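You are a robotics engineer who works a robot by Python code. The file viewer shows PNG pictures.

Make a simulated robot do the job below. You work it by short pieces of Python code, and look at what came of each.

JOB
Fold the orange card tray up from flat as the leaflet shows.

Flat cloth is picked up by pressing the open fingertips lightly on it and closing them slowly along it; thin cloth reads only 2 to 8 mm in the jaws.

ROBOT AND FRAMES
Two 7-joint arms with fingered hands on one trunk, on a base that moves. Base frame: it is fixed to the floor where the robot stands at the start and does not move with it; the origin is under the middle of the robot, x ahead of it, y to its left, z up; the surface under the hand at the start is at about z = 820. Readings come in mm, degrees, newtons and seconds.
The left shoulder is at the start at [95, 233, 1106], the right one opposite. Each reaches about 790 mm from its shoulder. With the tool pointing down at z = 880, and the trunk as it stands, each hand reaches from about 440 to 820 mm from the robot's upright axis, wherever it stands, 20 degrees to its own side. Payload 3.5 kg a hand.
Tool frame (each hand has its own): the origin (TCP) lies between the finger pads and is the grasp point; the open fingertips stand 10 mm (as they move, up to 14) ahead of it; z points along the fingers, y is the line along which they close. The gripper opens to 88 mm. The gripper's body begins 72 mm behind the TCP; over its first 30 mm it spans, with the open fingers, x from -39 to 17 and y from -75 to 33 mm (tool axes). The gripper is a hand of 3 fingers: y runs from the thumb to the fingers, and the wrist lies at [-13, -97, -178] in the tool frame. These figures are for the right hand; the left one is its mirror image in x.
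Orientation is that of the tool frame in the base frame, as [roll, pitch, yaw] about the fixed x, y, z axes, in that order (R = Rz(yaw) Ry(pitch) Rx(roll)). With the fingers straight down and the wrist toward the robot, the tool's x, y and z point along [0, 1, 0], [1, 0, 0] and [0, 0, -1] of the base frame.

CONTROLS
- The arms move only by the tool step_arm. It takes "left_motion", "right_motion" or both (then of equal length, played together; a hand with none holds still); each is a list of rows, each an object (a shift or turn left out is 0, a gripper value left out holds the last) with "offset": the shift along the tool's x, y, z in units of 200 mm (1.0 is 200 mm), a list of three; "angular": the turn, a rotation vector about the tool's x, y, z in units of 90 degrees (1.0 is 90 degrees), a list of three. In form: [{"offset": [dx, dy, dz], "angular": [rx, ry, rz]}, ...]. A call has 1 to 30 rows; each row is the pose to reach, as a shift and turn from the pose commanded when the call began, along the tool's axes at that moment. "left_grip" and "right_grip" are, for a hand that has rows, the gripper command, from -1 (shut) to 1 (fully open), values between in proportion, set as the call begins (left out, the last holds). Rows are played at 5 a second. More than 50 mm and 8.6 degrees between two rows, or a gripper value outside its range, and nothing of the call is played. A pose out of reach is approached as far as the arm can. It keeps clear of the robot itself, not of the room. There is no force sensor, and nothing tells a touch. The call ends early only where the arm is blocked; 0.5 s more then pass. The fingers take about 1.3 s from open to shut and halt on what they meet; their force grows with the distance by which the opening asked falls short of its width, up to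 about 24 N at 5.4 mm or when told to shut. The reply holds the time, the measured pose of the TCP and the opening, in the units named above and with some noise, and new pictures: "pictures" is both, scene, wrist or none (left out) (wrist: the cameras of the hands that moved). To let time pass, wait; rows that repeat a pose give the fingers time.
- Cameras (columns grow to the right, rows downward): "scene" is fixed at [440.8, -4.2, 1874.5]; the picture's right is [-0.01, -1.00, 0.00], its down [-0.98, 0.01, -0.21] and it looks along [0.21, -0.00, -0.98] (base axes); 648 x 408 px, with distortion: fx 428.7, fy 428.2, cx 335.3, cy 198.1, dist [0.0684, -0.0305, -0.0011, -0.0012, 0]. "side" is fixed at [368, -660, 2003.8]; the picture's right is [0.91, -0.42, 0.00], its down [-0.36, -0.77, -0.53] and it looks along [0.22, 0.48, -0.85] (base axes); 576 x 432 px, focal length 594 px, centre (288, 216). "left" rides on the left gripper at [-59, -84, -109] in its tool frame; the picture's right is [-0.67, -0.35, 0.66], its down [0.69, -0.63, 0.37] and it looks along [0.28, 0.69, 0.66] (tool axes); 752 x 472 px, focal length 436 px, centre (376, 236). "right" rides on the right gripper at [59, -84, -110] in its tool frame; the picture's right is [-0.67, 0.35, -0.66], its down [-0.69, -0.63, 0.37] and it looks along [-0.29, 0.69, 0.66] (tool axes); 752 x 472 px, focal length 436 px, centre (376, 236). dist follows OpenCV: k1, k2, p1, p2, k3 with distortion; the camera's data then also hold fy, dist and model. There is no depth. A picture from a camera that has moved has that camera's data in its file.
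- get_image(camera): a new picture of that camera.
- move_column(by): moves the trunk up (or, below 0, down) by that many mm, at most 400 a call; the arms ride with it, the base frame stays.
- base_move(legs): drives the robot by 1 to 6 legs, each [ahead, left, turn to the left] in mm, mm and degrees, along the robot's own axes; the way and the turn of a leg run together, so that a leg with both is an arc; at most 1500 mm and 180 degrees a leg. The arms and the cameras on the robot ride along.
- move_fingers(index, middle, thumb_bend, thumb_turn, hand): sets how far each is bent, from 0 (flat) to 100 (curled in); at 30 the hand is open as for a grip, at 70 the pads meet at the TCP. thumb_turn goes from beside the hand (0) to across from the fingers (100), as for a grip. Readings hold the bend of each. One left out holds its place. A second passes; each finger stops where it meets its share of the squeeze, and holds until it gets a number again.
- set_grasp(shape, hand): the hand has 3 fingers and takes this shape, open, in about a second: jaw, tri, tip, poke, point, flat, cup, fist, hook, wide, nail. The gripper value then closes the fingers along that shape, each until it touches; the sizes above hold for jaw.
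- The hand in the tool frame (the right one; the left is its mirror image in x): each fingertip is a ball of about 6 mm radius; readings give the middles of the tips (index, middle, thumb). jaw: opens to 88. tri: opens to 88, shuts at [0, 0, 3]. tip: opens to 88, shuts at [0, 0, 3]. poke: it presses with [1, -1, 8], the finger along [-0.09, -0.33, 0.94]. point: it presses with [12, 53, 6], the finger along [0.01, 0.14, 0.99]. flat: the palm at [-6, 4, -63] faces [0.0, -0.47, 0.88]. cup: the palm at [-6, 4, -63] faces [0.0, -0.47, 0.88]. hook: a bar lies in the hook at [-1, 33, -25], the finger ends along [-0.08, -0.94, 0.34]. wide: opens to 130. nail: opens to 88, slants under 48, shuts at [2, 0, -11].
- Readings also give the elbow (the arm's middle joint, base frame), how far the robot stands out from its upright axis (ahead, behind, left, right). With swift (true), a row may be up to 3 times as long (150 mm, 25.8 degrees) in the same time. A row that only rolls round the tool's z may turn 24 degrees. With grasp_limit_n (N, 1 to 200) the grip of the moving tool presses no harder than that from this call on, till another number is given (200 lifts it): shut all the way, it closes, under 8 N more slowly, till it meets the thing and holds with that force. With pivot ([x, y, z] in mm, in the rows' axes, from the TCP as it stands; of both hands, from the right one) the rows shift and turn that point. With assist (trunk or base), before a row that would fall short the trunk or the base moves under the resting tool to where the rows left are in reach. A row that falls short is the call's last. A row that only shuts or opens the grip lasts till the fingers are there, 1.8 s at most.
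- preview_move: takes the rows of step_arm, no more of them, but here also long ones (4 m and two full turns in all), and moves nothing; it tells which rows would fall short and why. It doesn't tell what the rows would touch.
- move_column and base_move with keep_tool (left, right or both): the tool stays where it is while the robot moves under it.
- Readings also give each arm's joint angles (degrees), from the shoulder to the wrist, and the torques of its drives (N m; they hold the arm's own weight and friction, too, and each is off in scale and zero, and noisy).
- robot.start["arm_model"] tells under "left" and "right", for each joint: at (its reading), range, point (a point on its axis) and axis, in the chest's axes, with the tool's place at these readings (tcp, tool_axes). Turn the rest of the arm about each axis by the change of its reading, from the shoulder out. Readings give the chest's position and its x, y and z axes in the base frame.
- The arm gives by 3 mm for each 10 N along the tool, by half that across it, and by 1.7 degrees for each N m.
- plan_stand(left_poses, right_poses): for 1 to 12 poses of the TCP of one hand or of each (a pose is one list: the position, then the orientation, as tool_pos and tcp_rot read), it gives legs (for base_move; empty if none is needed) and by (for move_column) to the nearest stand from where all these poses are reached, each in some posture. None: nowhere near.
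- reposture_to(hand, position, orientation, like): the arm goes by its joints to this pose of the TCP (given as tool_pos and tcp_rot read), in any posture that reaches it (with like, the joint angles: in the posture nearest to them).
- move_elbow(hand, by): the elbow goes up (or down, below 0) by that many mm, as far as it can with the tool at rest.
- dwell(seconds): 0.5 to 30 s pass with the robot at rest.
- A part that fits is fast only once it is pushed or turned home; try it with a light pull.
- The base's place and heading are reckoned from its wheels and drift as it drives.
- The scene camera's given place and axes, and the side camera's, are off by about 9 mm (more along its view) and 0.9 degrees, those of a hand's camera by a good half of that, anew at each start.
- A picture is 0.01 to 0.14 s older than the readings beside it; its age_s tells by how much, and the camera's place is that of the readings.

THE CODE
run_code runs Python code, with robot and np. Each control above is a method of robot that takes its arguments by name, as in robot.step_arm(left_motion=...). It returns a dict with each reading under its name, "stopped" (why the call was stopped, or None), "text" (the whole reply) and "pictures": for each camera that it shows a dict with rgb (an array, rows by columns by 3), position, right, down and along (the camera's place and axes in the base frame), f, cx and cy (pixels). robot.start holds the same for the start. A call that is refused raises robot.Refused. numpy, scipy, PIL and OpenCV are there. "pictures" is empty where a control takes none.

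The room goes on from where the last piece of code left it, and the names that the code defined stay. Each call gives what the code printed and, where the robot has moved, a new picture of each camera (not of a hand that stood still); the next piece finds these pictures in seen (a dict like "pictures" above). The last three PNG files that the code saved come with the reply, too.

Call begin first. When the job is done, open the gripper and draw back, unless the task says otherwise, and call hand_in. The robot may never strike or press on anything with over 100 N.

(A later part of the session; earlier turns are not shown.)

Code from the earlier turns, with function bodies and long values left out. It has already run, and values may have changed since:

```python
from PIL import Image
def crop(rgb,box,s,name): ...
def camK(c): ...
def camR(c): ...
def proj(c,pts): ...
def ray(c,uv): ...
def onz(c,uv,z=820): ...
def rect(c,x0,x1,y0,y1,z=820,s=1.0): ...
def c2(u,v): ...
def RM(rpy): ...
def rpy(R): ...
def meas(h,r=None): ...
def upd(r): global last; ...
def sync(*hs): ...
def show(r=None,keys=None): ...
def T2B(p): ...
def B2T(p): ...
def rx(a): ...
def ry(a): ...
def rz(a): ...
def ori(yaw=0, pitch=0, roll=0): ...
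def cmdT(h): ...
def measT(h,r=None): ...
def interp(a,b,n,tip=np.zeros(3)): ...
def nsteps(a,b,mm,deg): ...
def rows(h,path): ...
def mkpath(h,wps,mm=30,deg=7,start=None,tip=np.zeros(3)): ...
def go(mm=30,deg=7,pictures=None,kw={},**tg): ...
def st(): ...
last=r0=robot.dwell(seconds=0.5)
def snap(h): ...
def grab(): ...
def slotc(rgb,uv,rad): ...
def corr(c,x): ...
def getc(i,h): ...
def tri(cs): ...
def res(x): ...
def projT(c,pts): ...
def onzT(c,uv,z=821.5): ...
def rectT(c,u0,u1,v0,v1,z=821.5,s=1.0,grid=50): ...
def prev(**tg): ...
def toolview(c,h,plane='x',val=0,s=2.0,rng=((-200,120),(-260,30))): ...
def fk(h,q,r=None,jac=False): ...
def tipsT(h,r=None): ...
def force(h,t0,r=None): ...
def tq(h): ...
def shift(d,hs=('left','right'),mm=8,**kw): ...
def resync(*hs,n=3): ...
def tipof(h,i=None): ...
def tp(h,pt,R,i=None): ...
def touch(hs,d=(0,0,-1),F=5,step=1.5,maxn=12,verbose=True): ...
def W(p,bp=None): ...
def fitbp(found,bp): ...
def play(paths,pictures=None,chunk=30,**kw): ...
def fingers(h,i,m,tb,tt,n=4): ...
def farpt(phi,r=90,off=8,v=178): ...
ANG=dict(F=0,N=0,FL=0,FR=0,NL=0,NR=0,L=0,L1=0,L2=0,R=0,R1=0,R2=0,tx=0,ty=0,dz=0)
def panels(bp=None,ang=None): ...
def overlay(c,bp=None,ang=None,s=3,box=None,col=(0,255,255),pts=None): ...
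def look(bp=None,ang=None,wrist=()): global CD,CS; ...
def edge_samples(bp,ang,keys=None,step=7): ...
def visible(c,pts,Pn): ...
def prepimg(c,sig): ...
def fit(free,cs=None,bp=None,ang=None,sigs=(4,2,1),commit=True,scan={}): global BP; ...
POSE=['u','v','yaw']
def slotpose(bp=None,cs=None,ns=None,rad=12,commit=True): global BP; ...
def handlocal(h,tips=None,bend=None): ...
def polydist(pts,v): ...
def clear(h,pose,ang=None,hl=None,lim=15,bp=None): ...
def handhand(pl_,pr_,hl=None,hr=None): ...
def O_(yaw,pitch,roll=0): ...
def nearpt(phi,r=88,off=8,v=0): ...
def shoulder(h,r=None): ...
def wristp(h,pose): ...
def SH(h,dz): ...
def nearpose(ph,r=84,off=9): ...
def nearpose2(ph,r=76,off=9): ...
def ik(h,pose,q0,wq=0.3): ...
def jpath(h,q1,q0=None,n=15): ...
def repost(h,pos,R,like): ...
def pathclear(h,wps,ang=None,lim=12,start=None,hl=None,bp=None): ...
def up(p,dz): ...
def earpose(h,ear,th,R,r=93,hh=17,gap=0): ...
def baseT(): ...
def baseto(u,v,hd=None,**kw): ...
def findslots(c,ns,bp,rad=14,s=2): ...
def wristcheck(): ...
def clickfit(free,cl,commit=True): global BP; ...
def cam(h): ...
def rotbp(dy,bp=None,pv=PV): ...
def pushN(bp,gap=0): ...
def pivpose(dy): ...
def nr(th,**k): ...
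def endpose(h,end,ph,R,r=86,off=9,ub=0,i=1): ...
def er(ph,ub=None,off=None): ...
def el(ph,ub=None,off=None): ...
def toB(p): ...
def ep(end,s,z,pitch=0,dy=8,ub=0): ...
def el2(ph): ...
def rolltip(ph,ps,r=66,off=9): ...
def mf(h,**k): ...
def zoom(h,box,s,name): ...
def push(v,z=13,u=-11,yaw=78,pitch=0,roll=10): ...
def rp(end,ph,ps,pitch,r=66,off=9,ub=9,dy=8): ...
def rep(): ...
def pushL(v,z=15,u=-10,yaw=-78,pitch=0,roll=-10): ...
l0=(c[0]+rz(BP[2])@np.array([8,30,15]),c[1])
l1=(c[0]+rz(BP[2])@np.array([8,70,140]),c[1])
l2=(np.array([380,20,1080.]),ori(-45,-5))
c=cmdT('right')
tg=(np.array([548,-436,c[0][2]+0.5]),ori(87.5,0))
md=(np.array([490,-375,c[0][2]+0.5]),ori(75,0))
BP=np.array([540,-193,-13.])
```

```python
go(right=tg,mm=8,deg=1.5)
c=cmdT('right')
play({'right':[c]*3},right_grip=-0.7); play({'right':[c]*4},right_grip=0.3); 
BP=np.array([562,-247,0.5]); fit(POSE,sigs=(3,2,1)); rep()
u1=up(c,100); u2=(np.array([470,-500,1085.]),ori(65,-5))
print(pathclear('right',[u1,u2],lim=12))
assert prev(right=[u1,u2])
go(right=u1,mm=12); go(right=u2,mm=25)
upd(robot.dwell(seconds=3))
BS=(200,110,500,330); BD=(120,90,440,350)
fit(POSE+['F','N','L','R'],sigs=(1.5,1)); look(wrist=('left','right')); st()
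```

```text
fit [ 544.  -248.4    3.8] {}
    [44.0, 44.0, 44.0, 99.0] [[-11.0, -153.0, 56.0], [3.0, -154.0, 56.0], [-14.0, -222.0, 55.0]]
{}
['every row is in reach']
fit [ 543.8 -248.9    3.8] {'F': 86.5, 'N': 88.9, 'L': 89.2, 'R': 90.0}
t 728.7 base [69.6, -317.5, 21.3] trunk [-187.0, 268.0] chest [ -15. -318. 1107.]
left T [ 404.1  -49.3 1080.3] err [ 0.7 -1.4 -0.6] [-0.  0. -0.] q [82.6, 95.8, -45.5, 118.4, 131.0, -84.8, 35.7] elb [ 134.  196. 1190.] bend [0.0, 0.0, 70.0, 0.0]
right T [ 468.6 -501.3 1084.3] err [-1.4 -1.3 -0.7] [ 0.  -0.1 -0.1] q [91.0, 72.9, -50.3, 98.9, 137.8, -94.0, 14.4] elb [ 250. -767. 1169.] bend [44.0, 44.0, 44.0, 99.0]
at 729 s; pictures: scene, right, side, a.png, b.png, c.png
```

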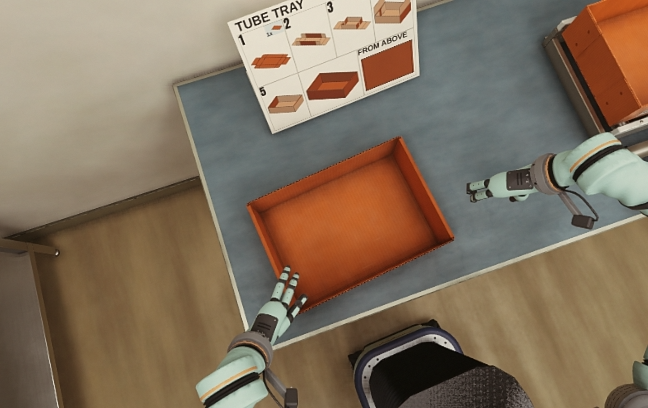

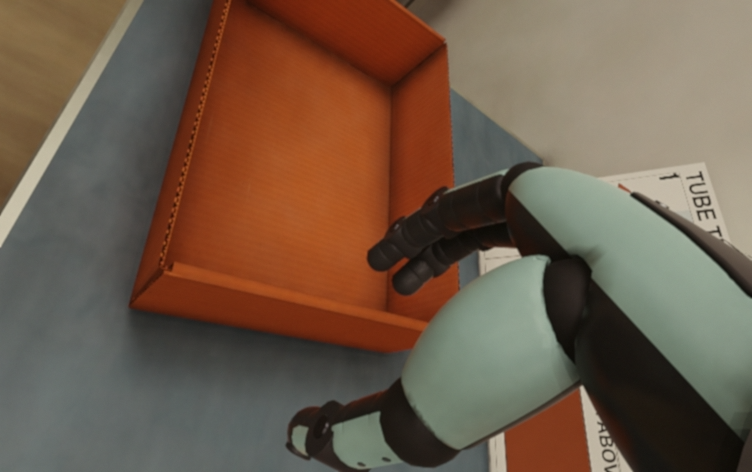

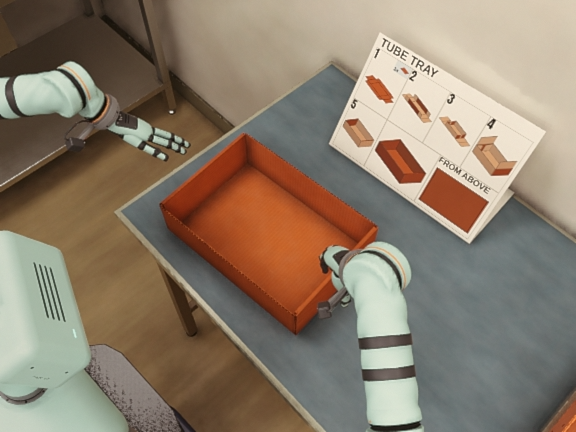

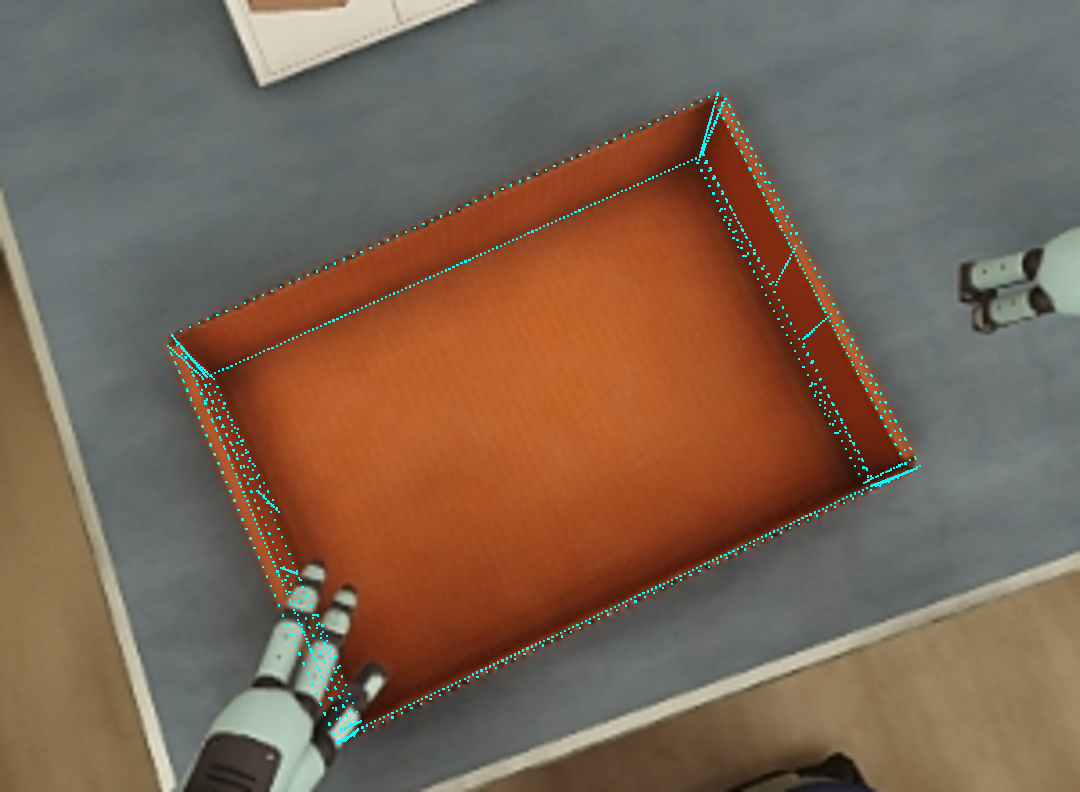

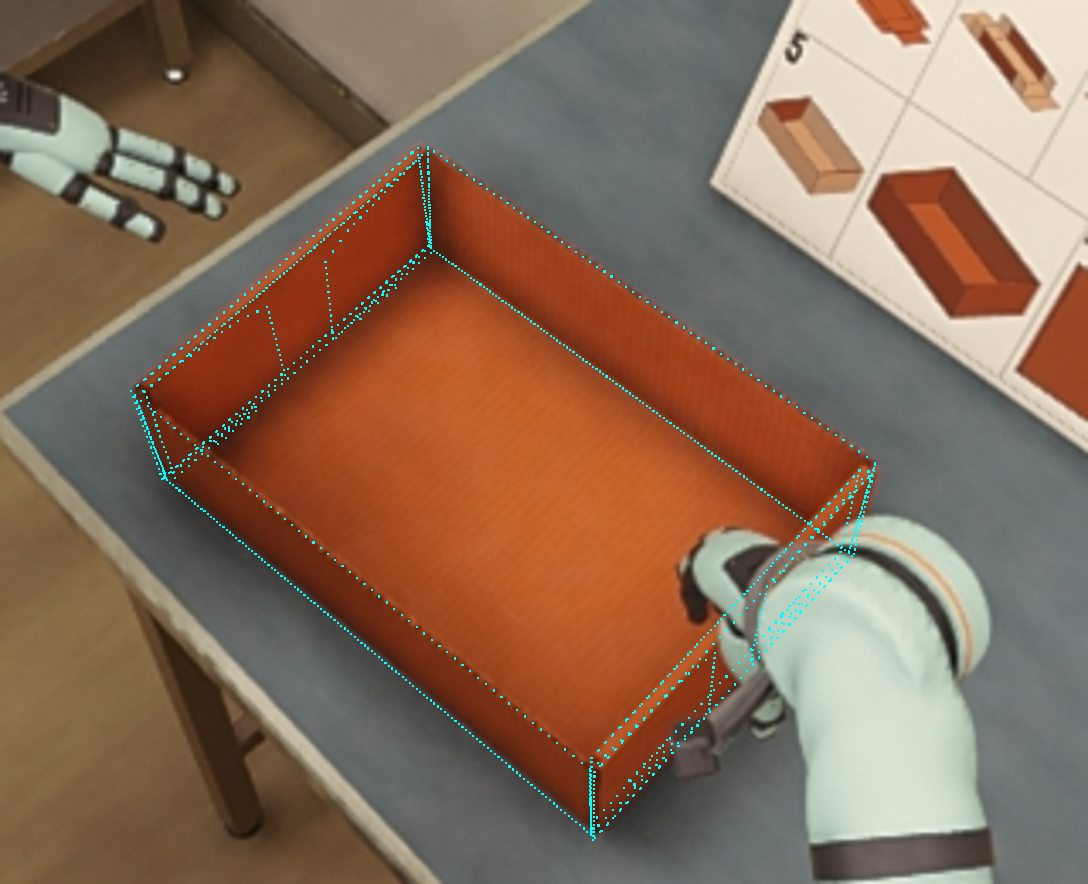

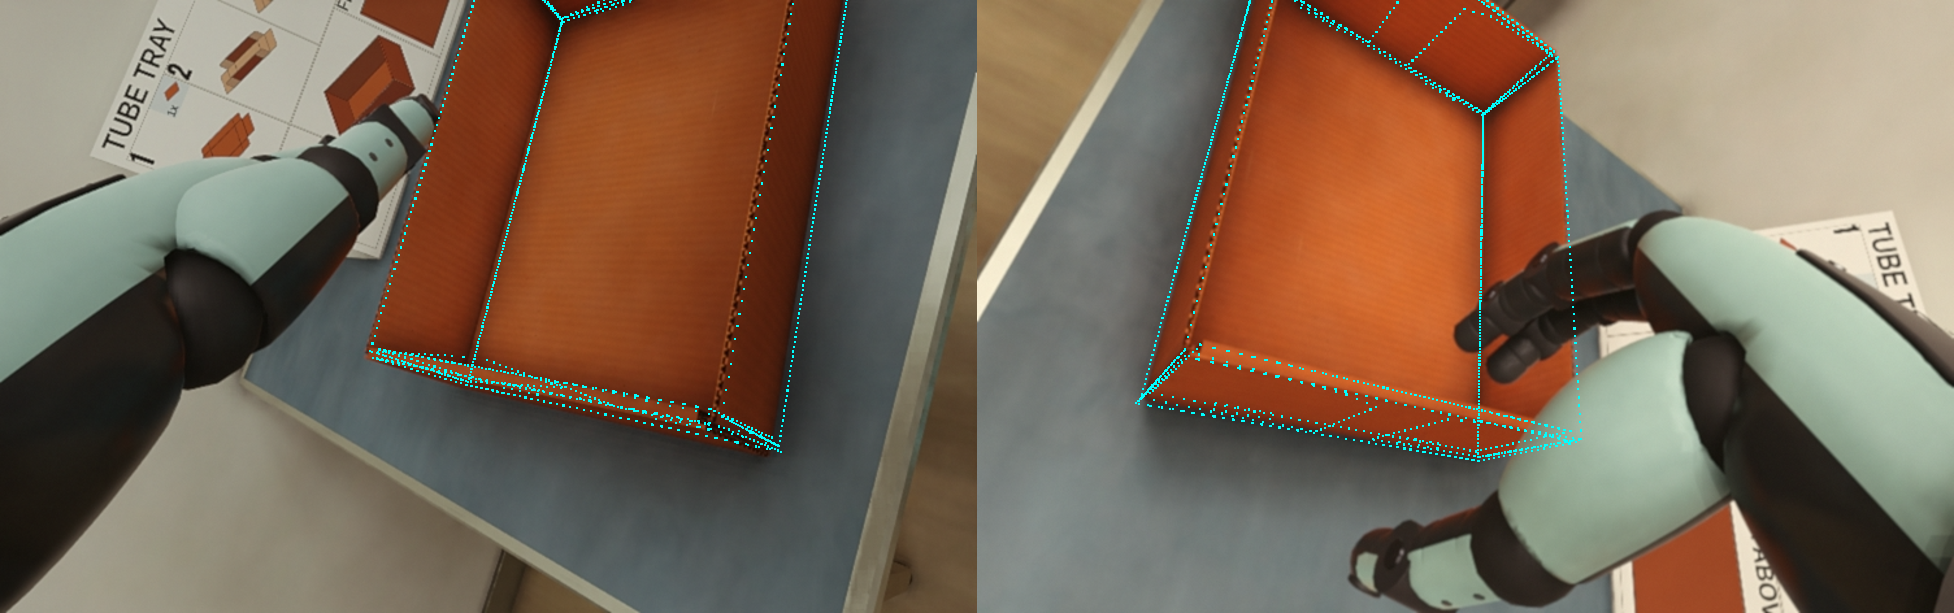

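```python
lv=(W([50,-70,175]),O_(-55,12)); lback=cmdT('left')
print(pathclear('left',[lv],lim=40),handhand(lv,cmdT('right')),np.linalg.norm(wristp('left',lv)-shoulder('left')))
assert prev(left=lv)
go(left=lv,mm=25); upd(robot.dwell(seconds=0.5))
def bright(h,name,s=1.9):
    c=snap(h); a=(np.clip(c['rgb']/255.*1.25,0,1)**0.8*255).astype('uint8'); Image.fromarray(a).resize((int(752*s),int(472*s)),Image.BICUBIC).save(name)
bright('left','a.png'); cLv=cam('left')
lb=(np.array([380,40,1085.]),ori(-35,-5))
assert prev(left=lb); go(left=lb,mm=25)
rv=(W([50,70,175]),O_(55,12))
print(pathclear('right',[rv],lim=40),handhand(cmdT('left'),rv),np.linalg.norm(wristp('right',rv)-shoulder('right')))
if prev(right=rv):
    go(right=rv,mm=25); upd(robot.dwell(seconds=0.5)); bright('right','b.png'); cRv=cam('right')
```

```text
{} (136, 'thumb', 'fing') 519.8857412219458
['every row is in reach']
['every row is in reach']
{} (188, 'fing', 'palm') 568.7636499041871
['every row is in reach']
at 742 s; pictures: scene, right, left, side, a.png, b.png
```

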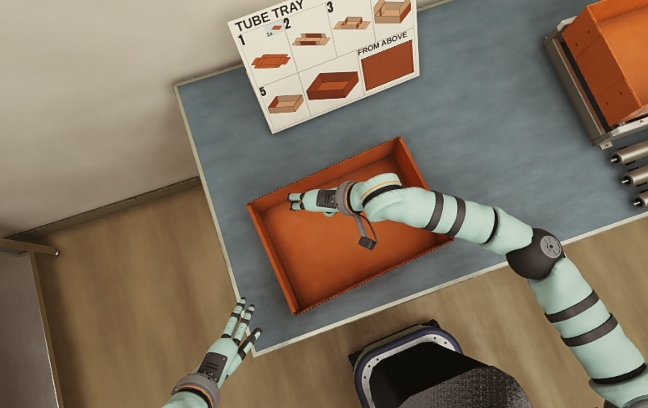

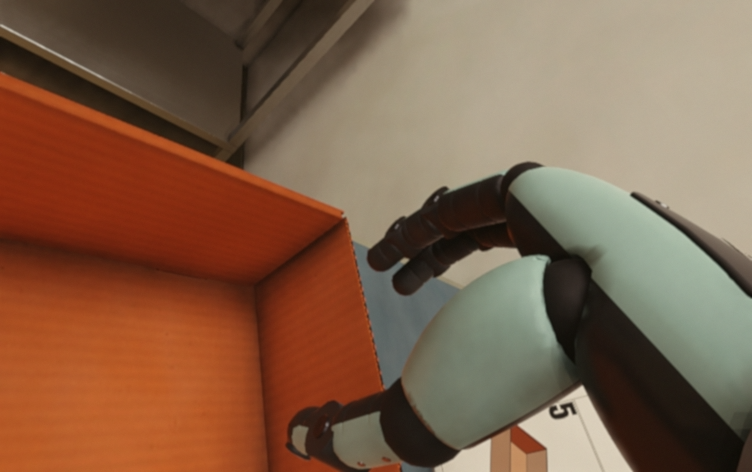

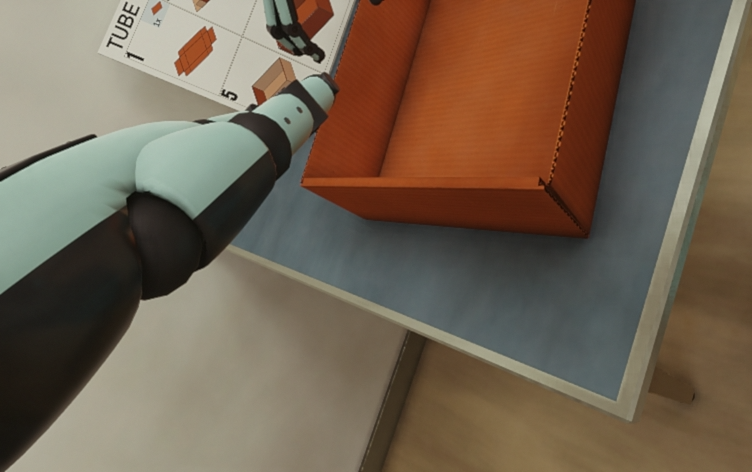

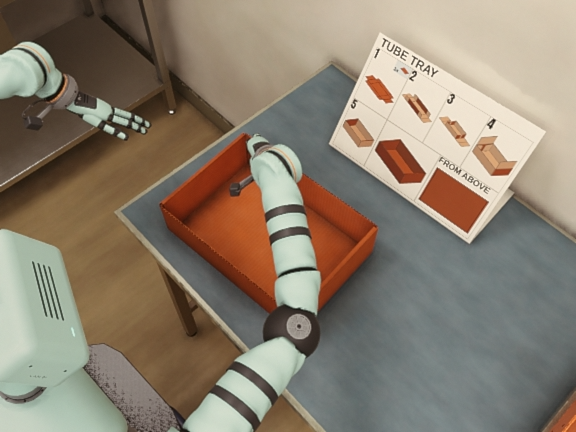

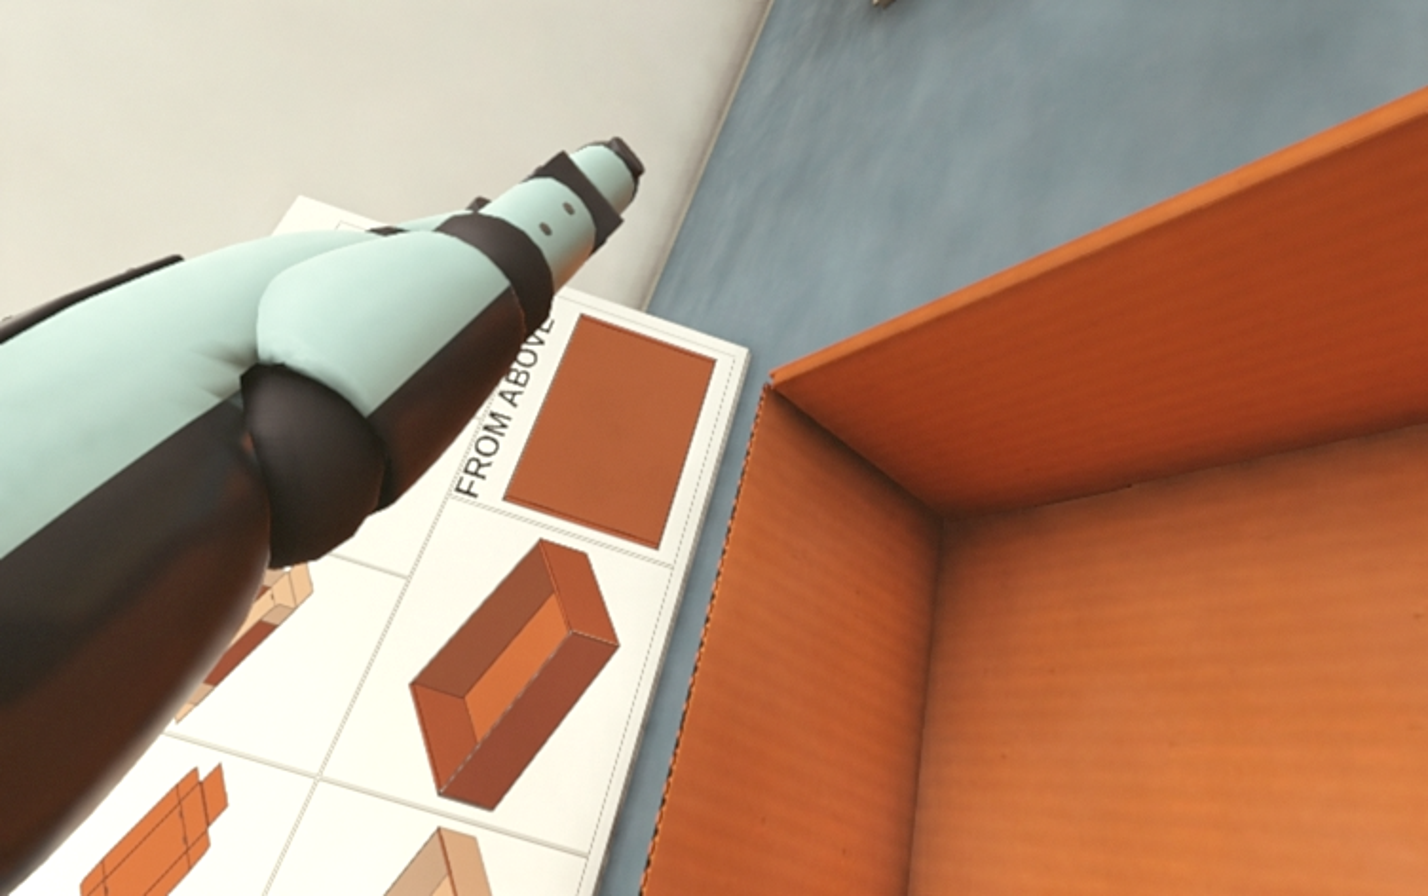

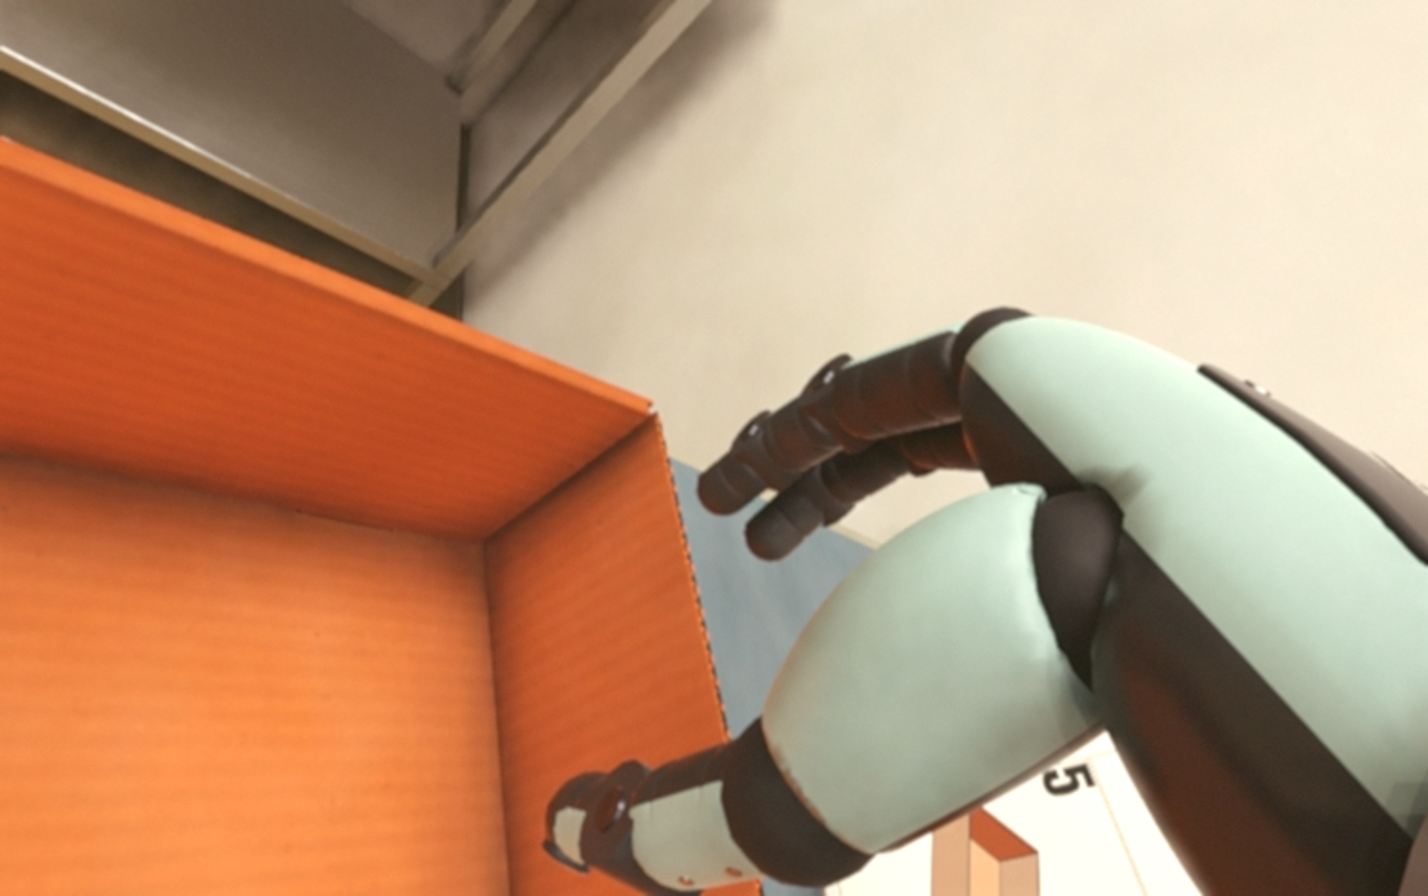

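```python
r1=up(cmdT('right'),80); r2=(np.array([400,-540,1085.]),ori(35,-5))
print(pathclear('right',[r1,r2],lim=40))
assert prev(right=[r1,r2])
go(right=[r1,r2],mm=25,kw={'right_grip':1,'grasp_limit_n':200})
upd(robot.set_grasp(shape='jaw',hand='left'))
resync('left','right',n=2)
baseto(-220,-320)
upd(robot.dwell(seconds=15))
fit(POSE+['F','N','L','R'],sigs=(1.5,1))
print(last['left_opening'],last['right_opening'])
zoom('side',(120,20,576,360),2.8,'a.png'); zoom('scene',(200,110,500,330),4,'b.png')
```

```text
{}
['every row is in reach']
base None [-222.3 -315.4    0.7]
fit [ 543.5 -248.4    3.6] {'F': 86.6, 'N': 89.9, 'L': 89.4, 'R': 89.6}
83.1 81.1
at 769 s; pictures: scene, right, left, side, a.png, b.png
```

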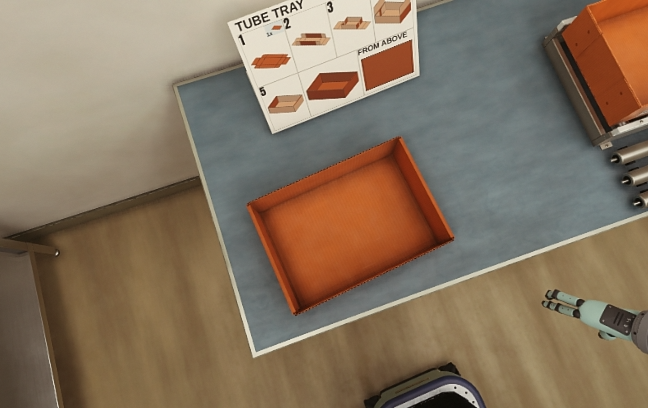

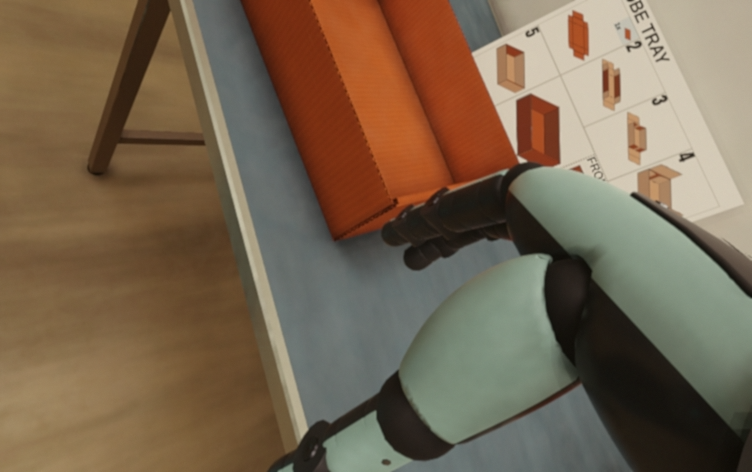

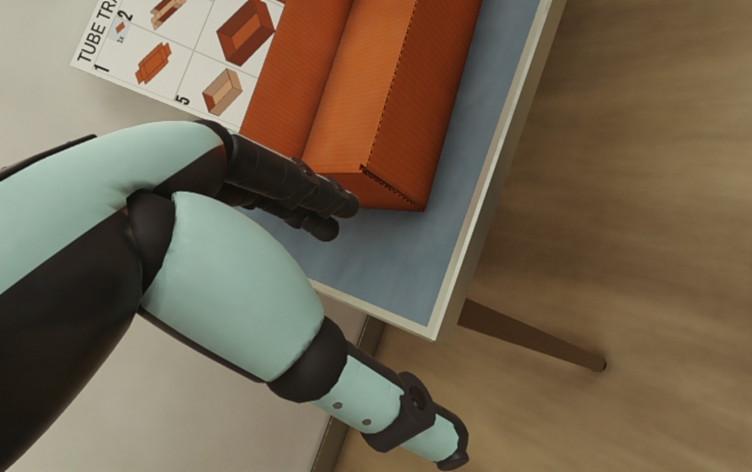

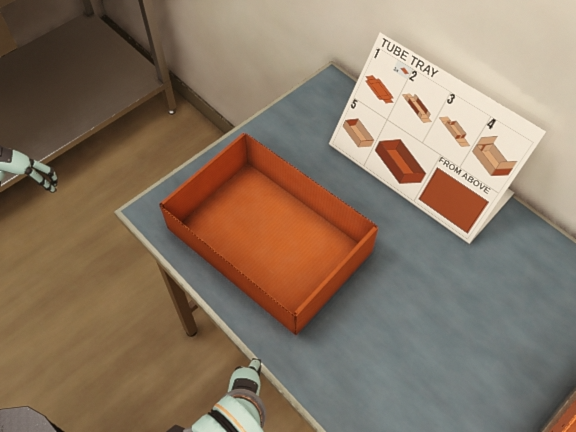

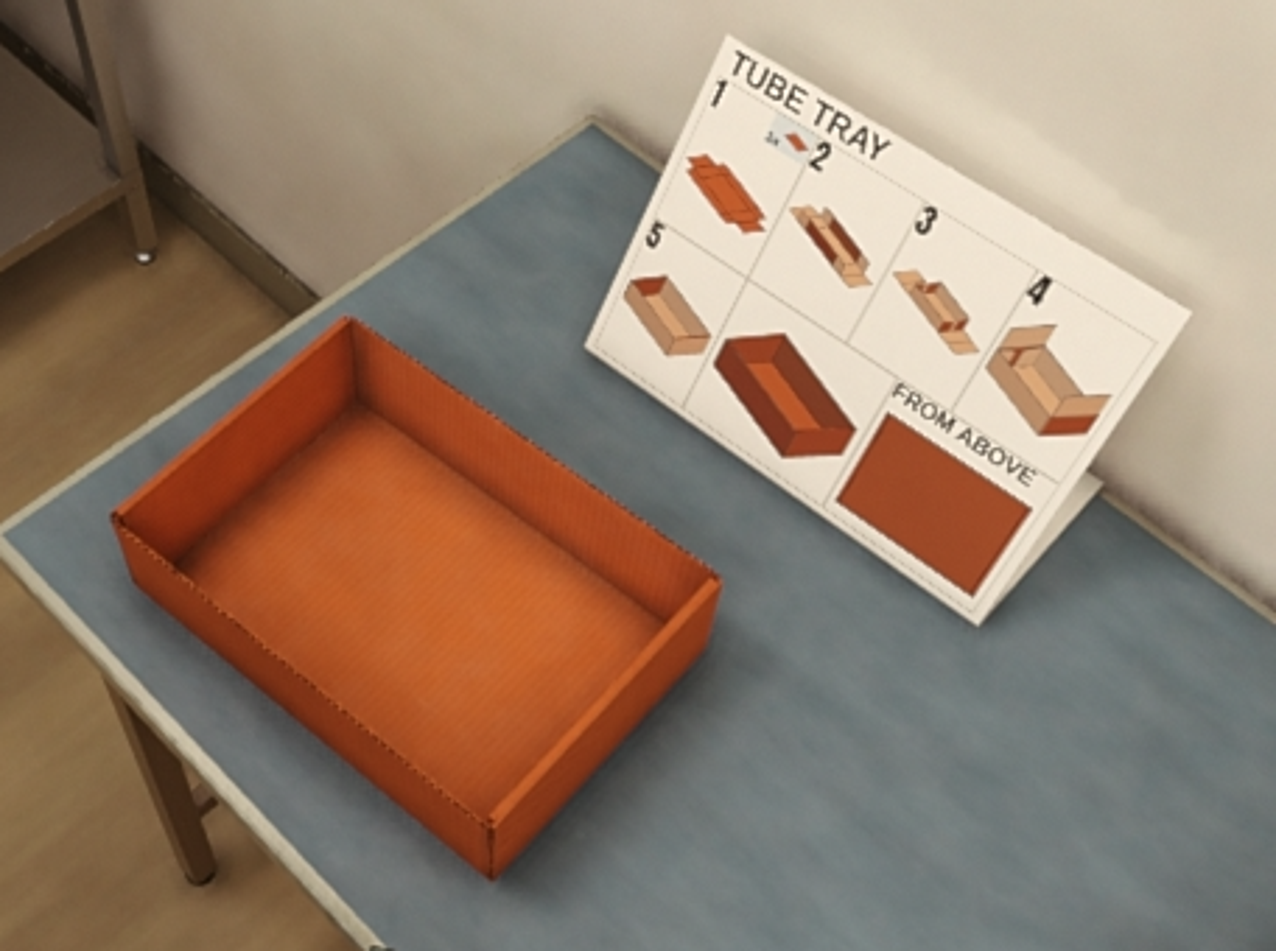

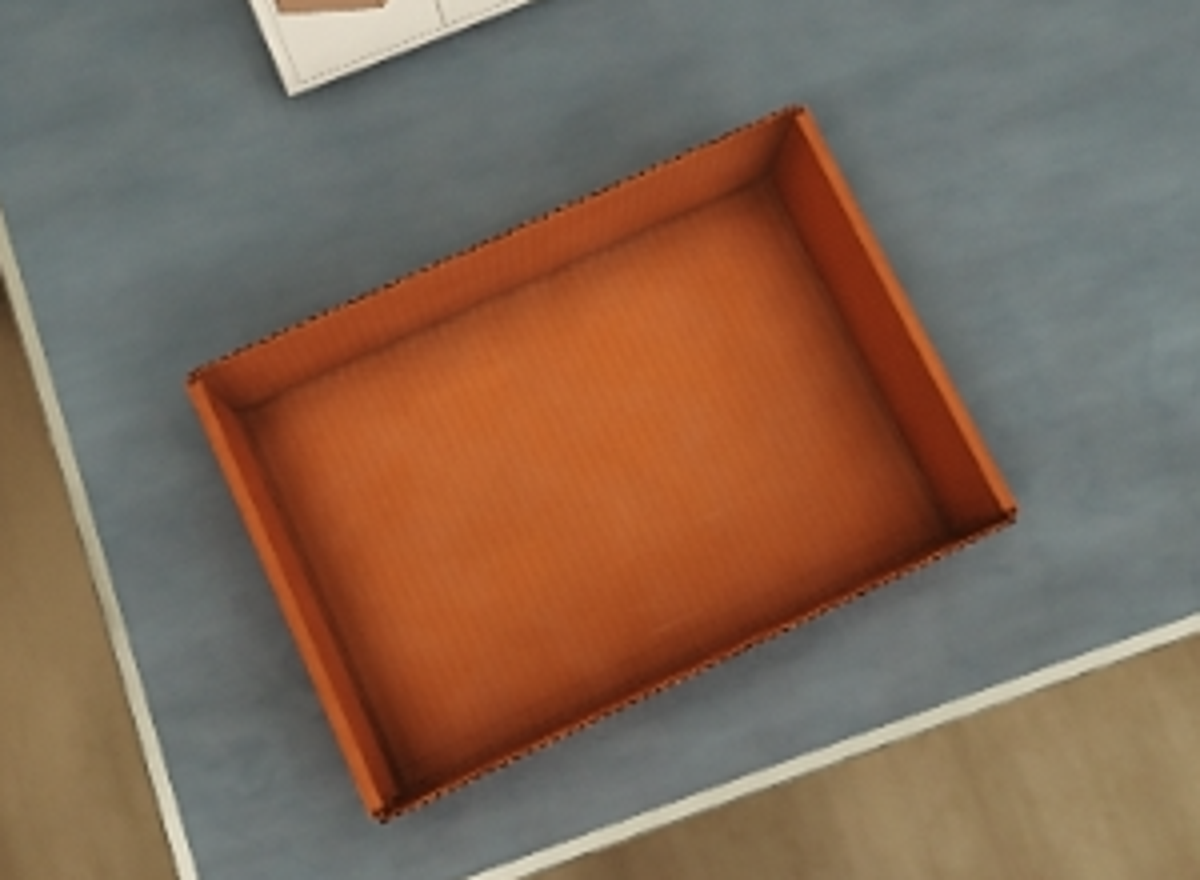

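Request:
hand_in()

```text
Handed in.
```

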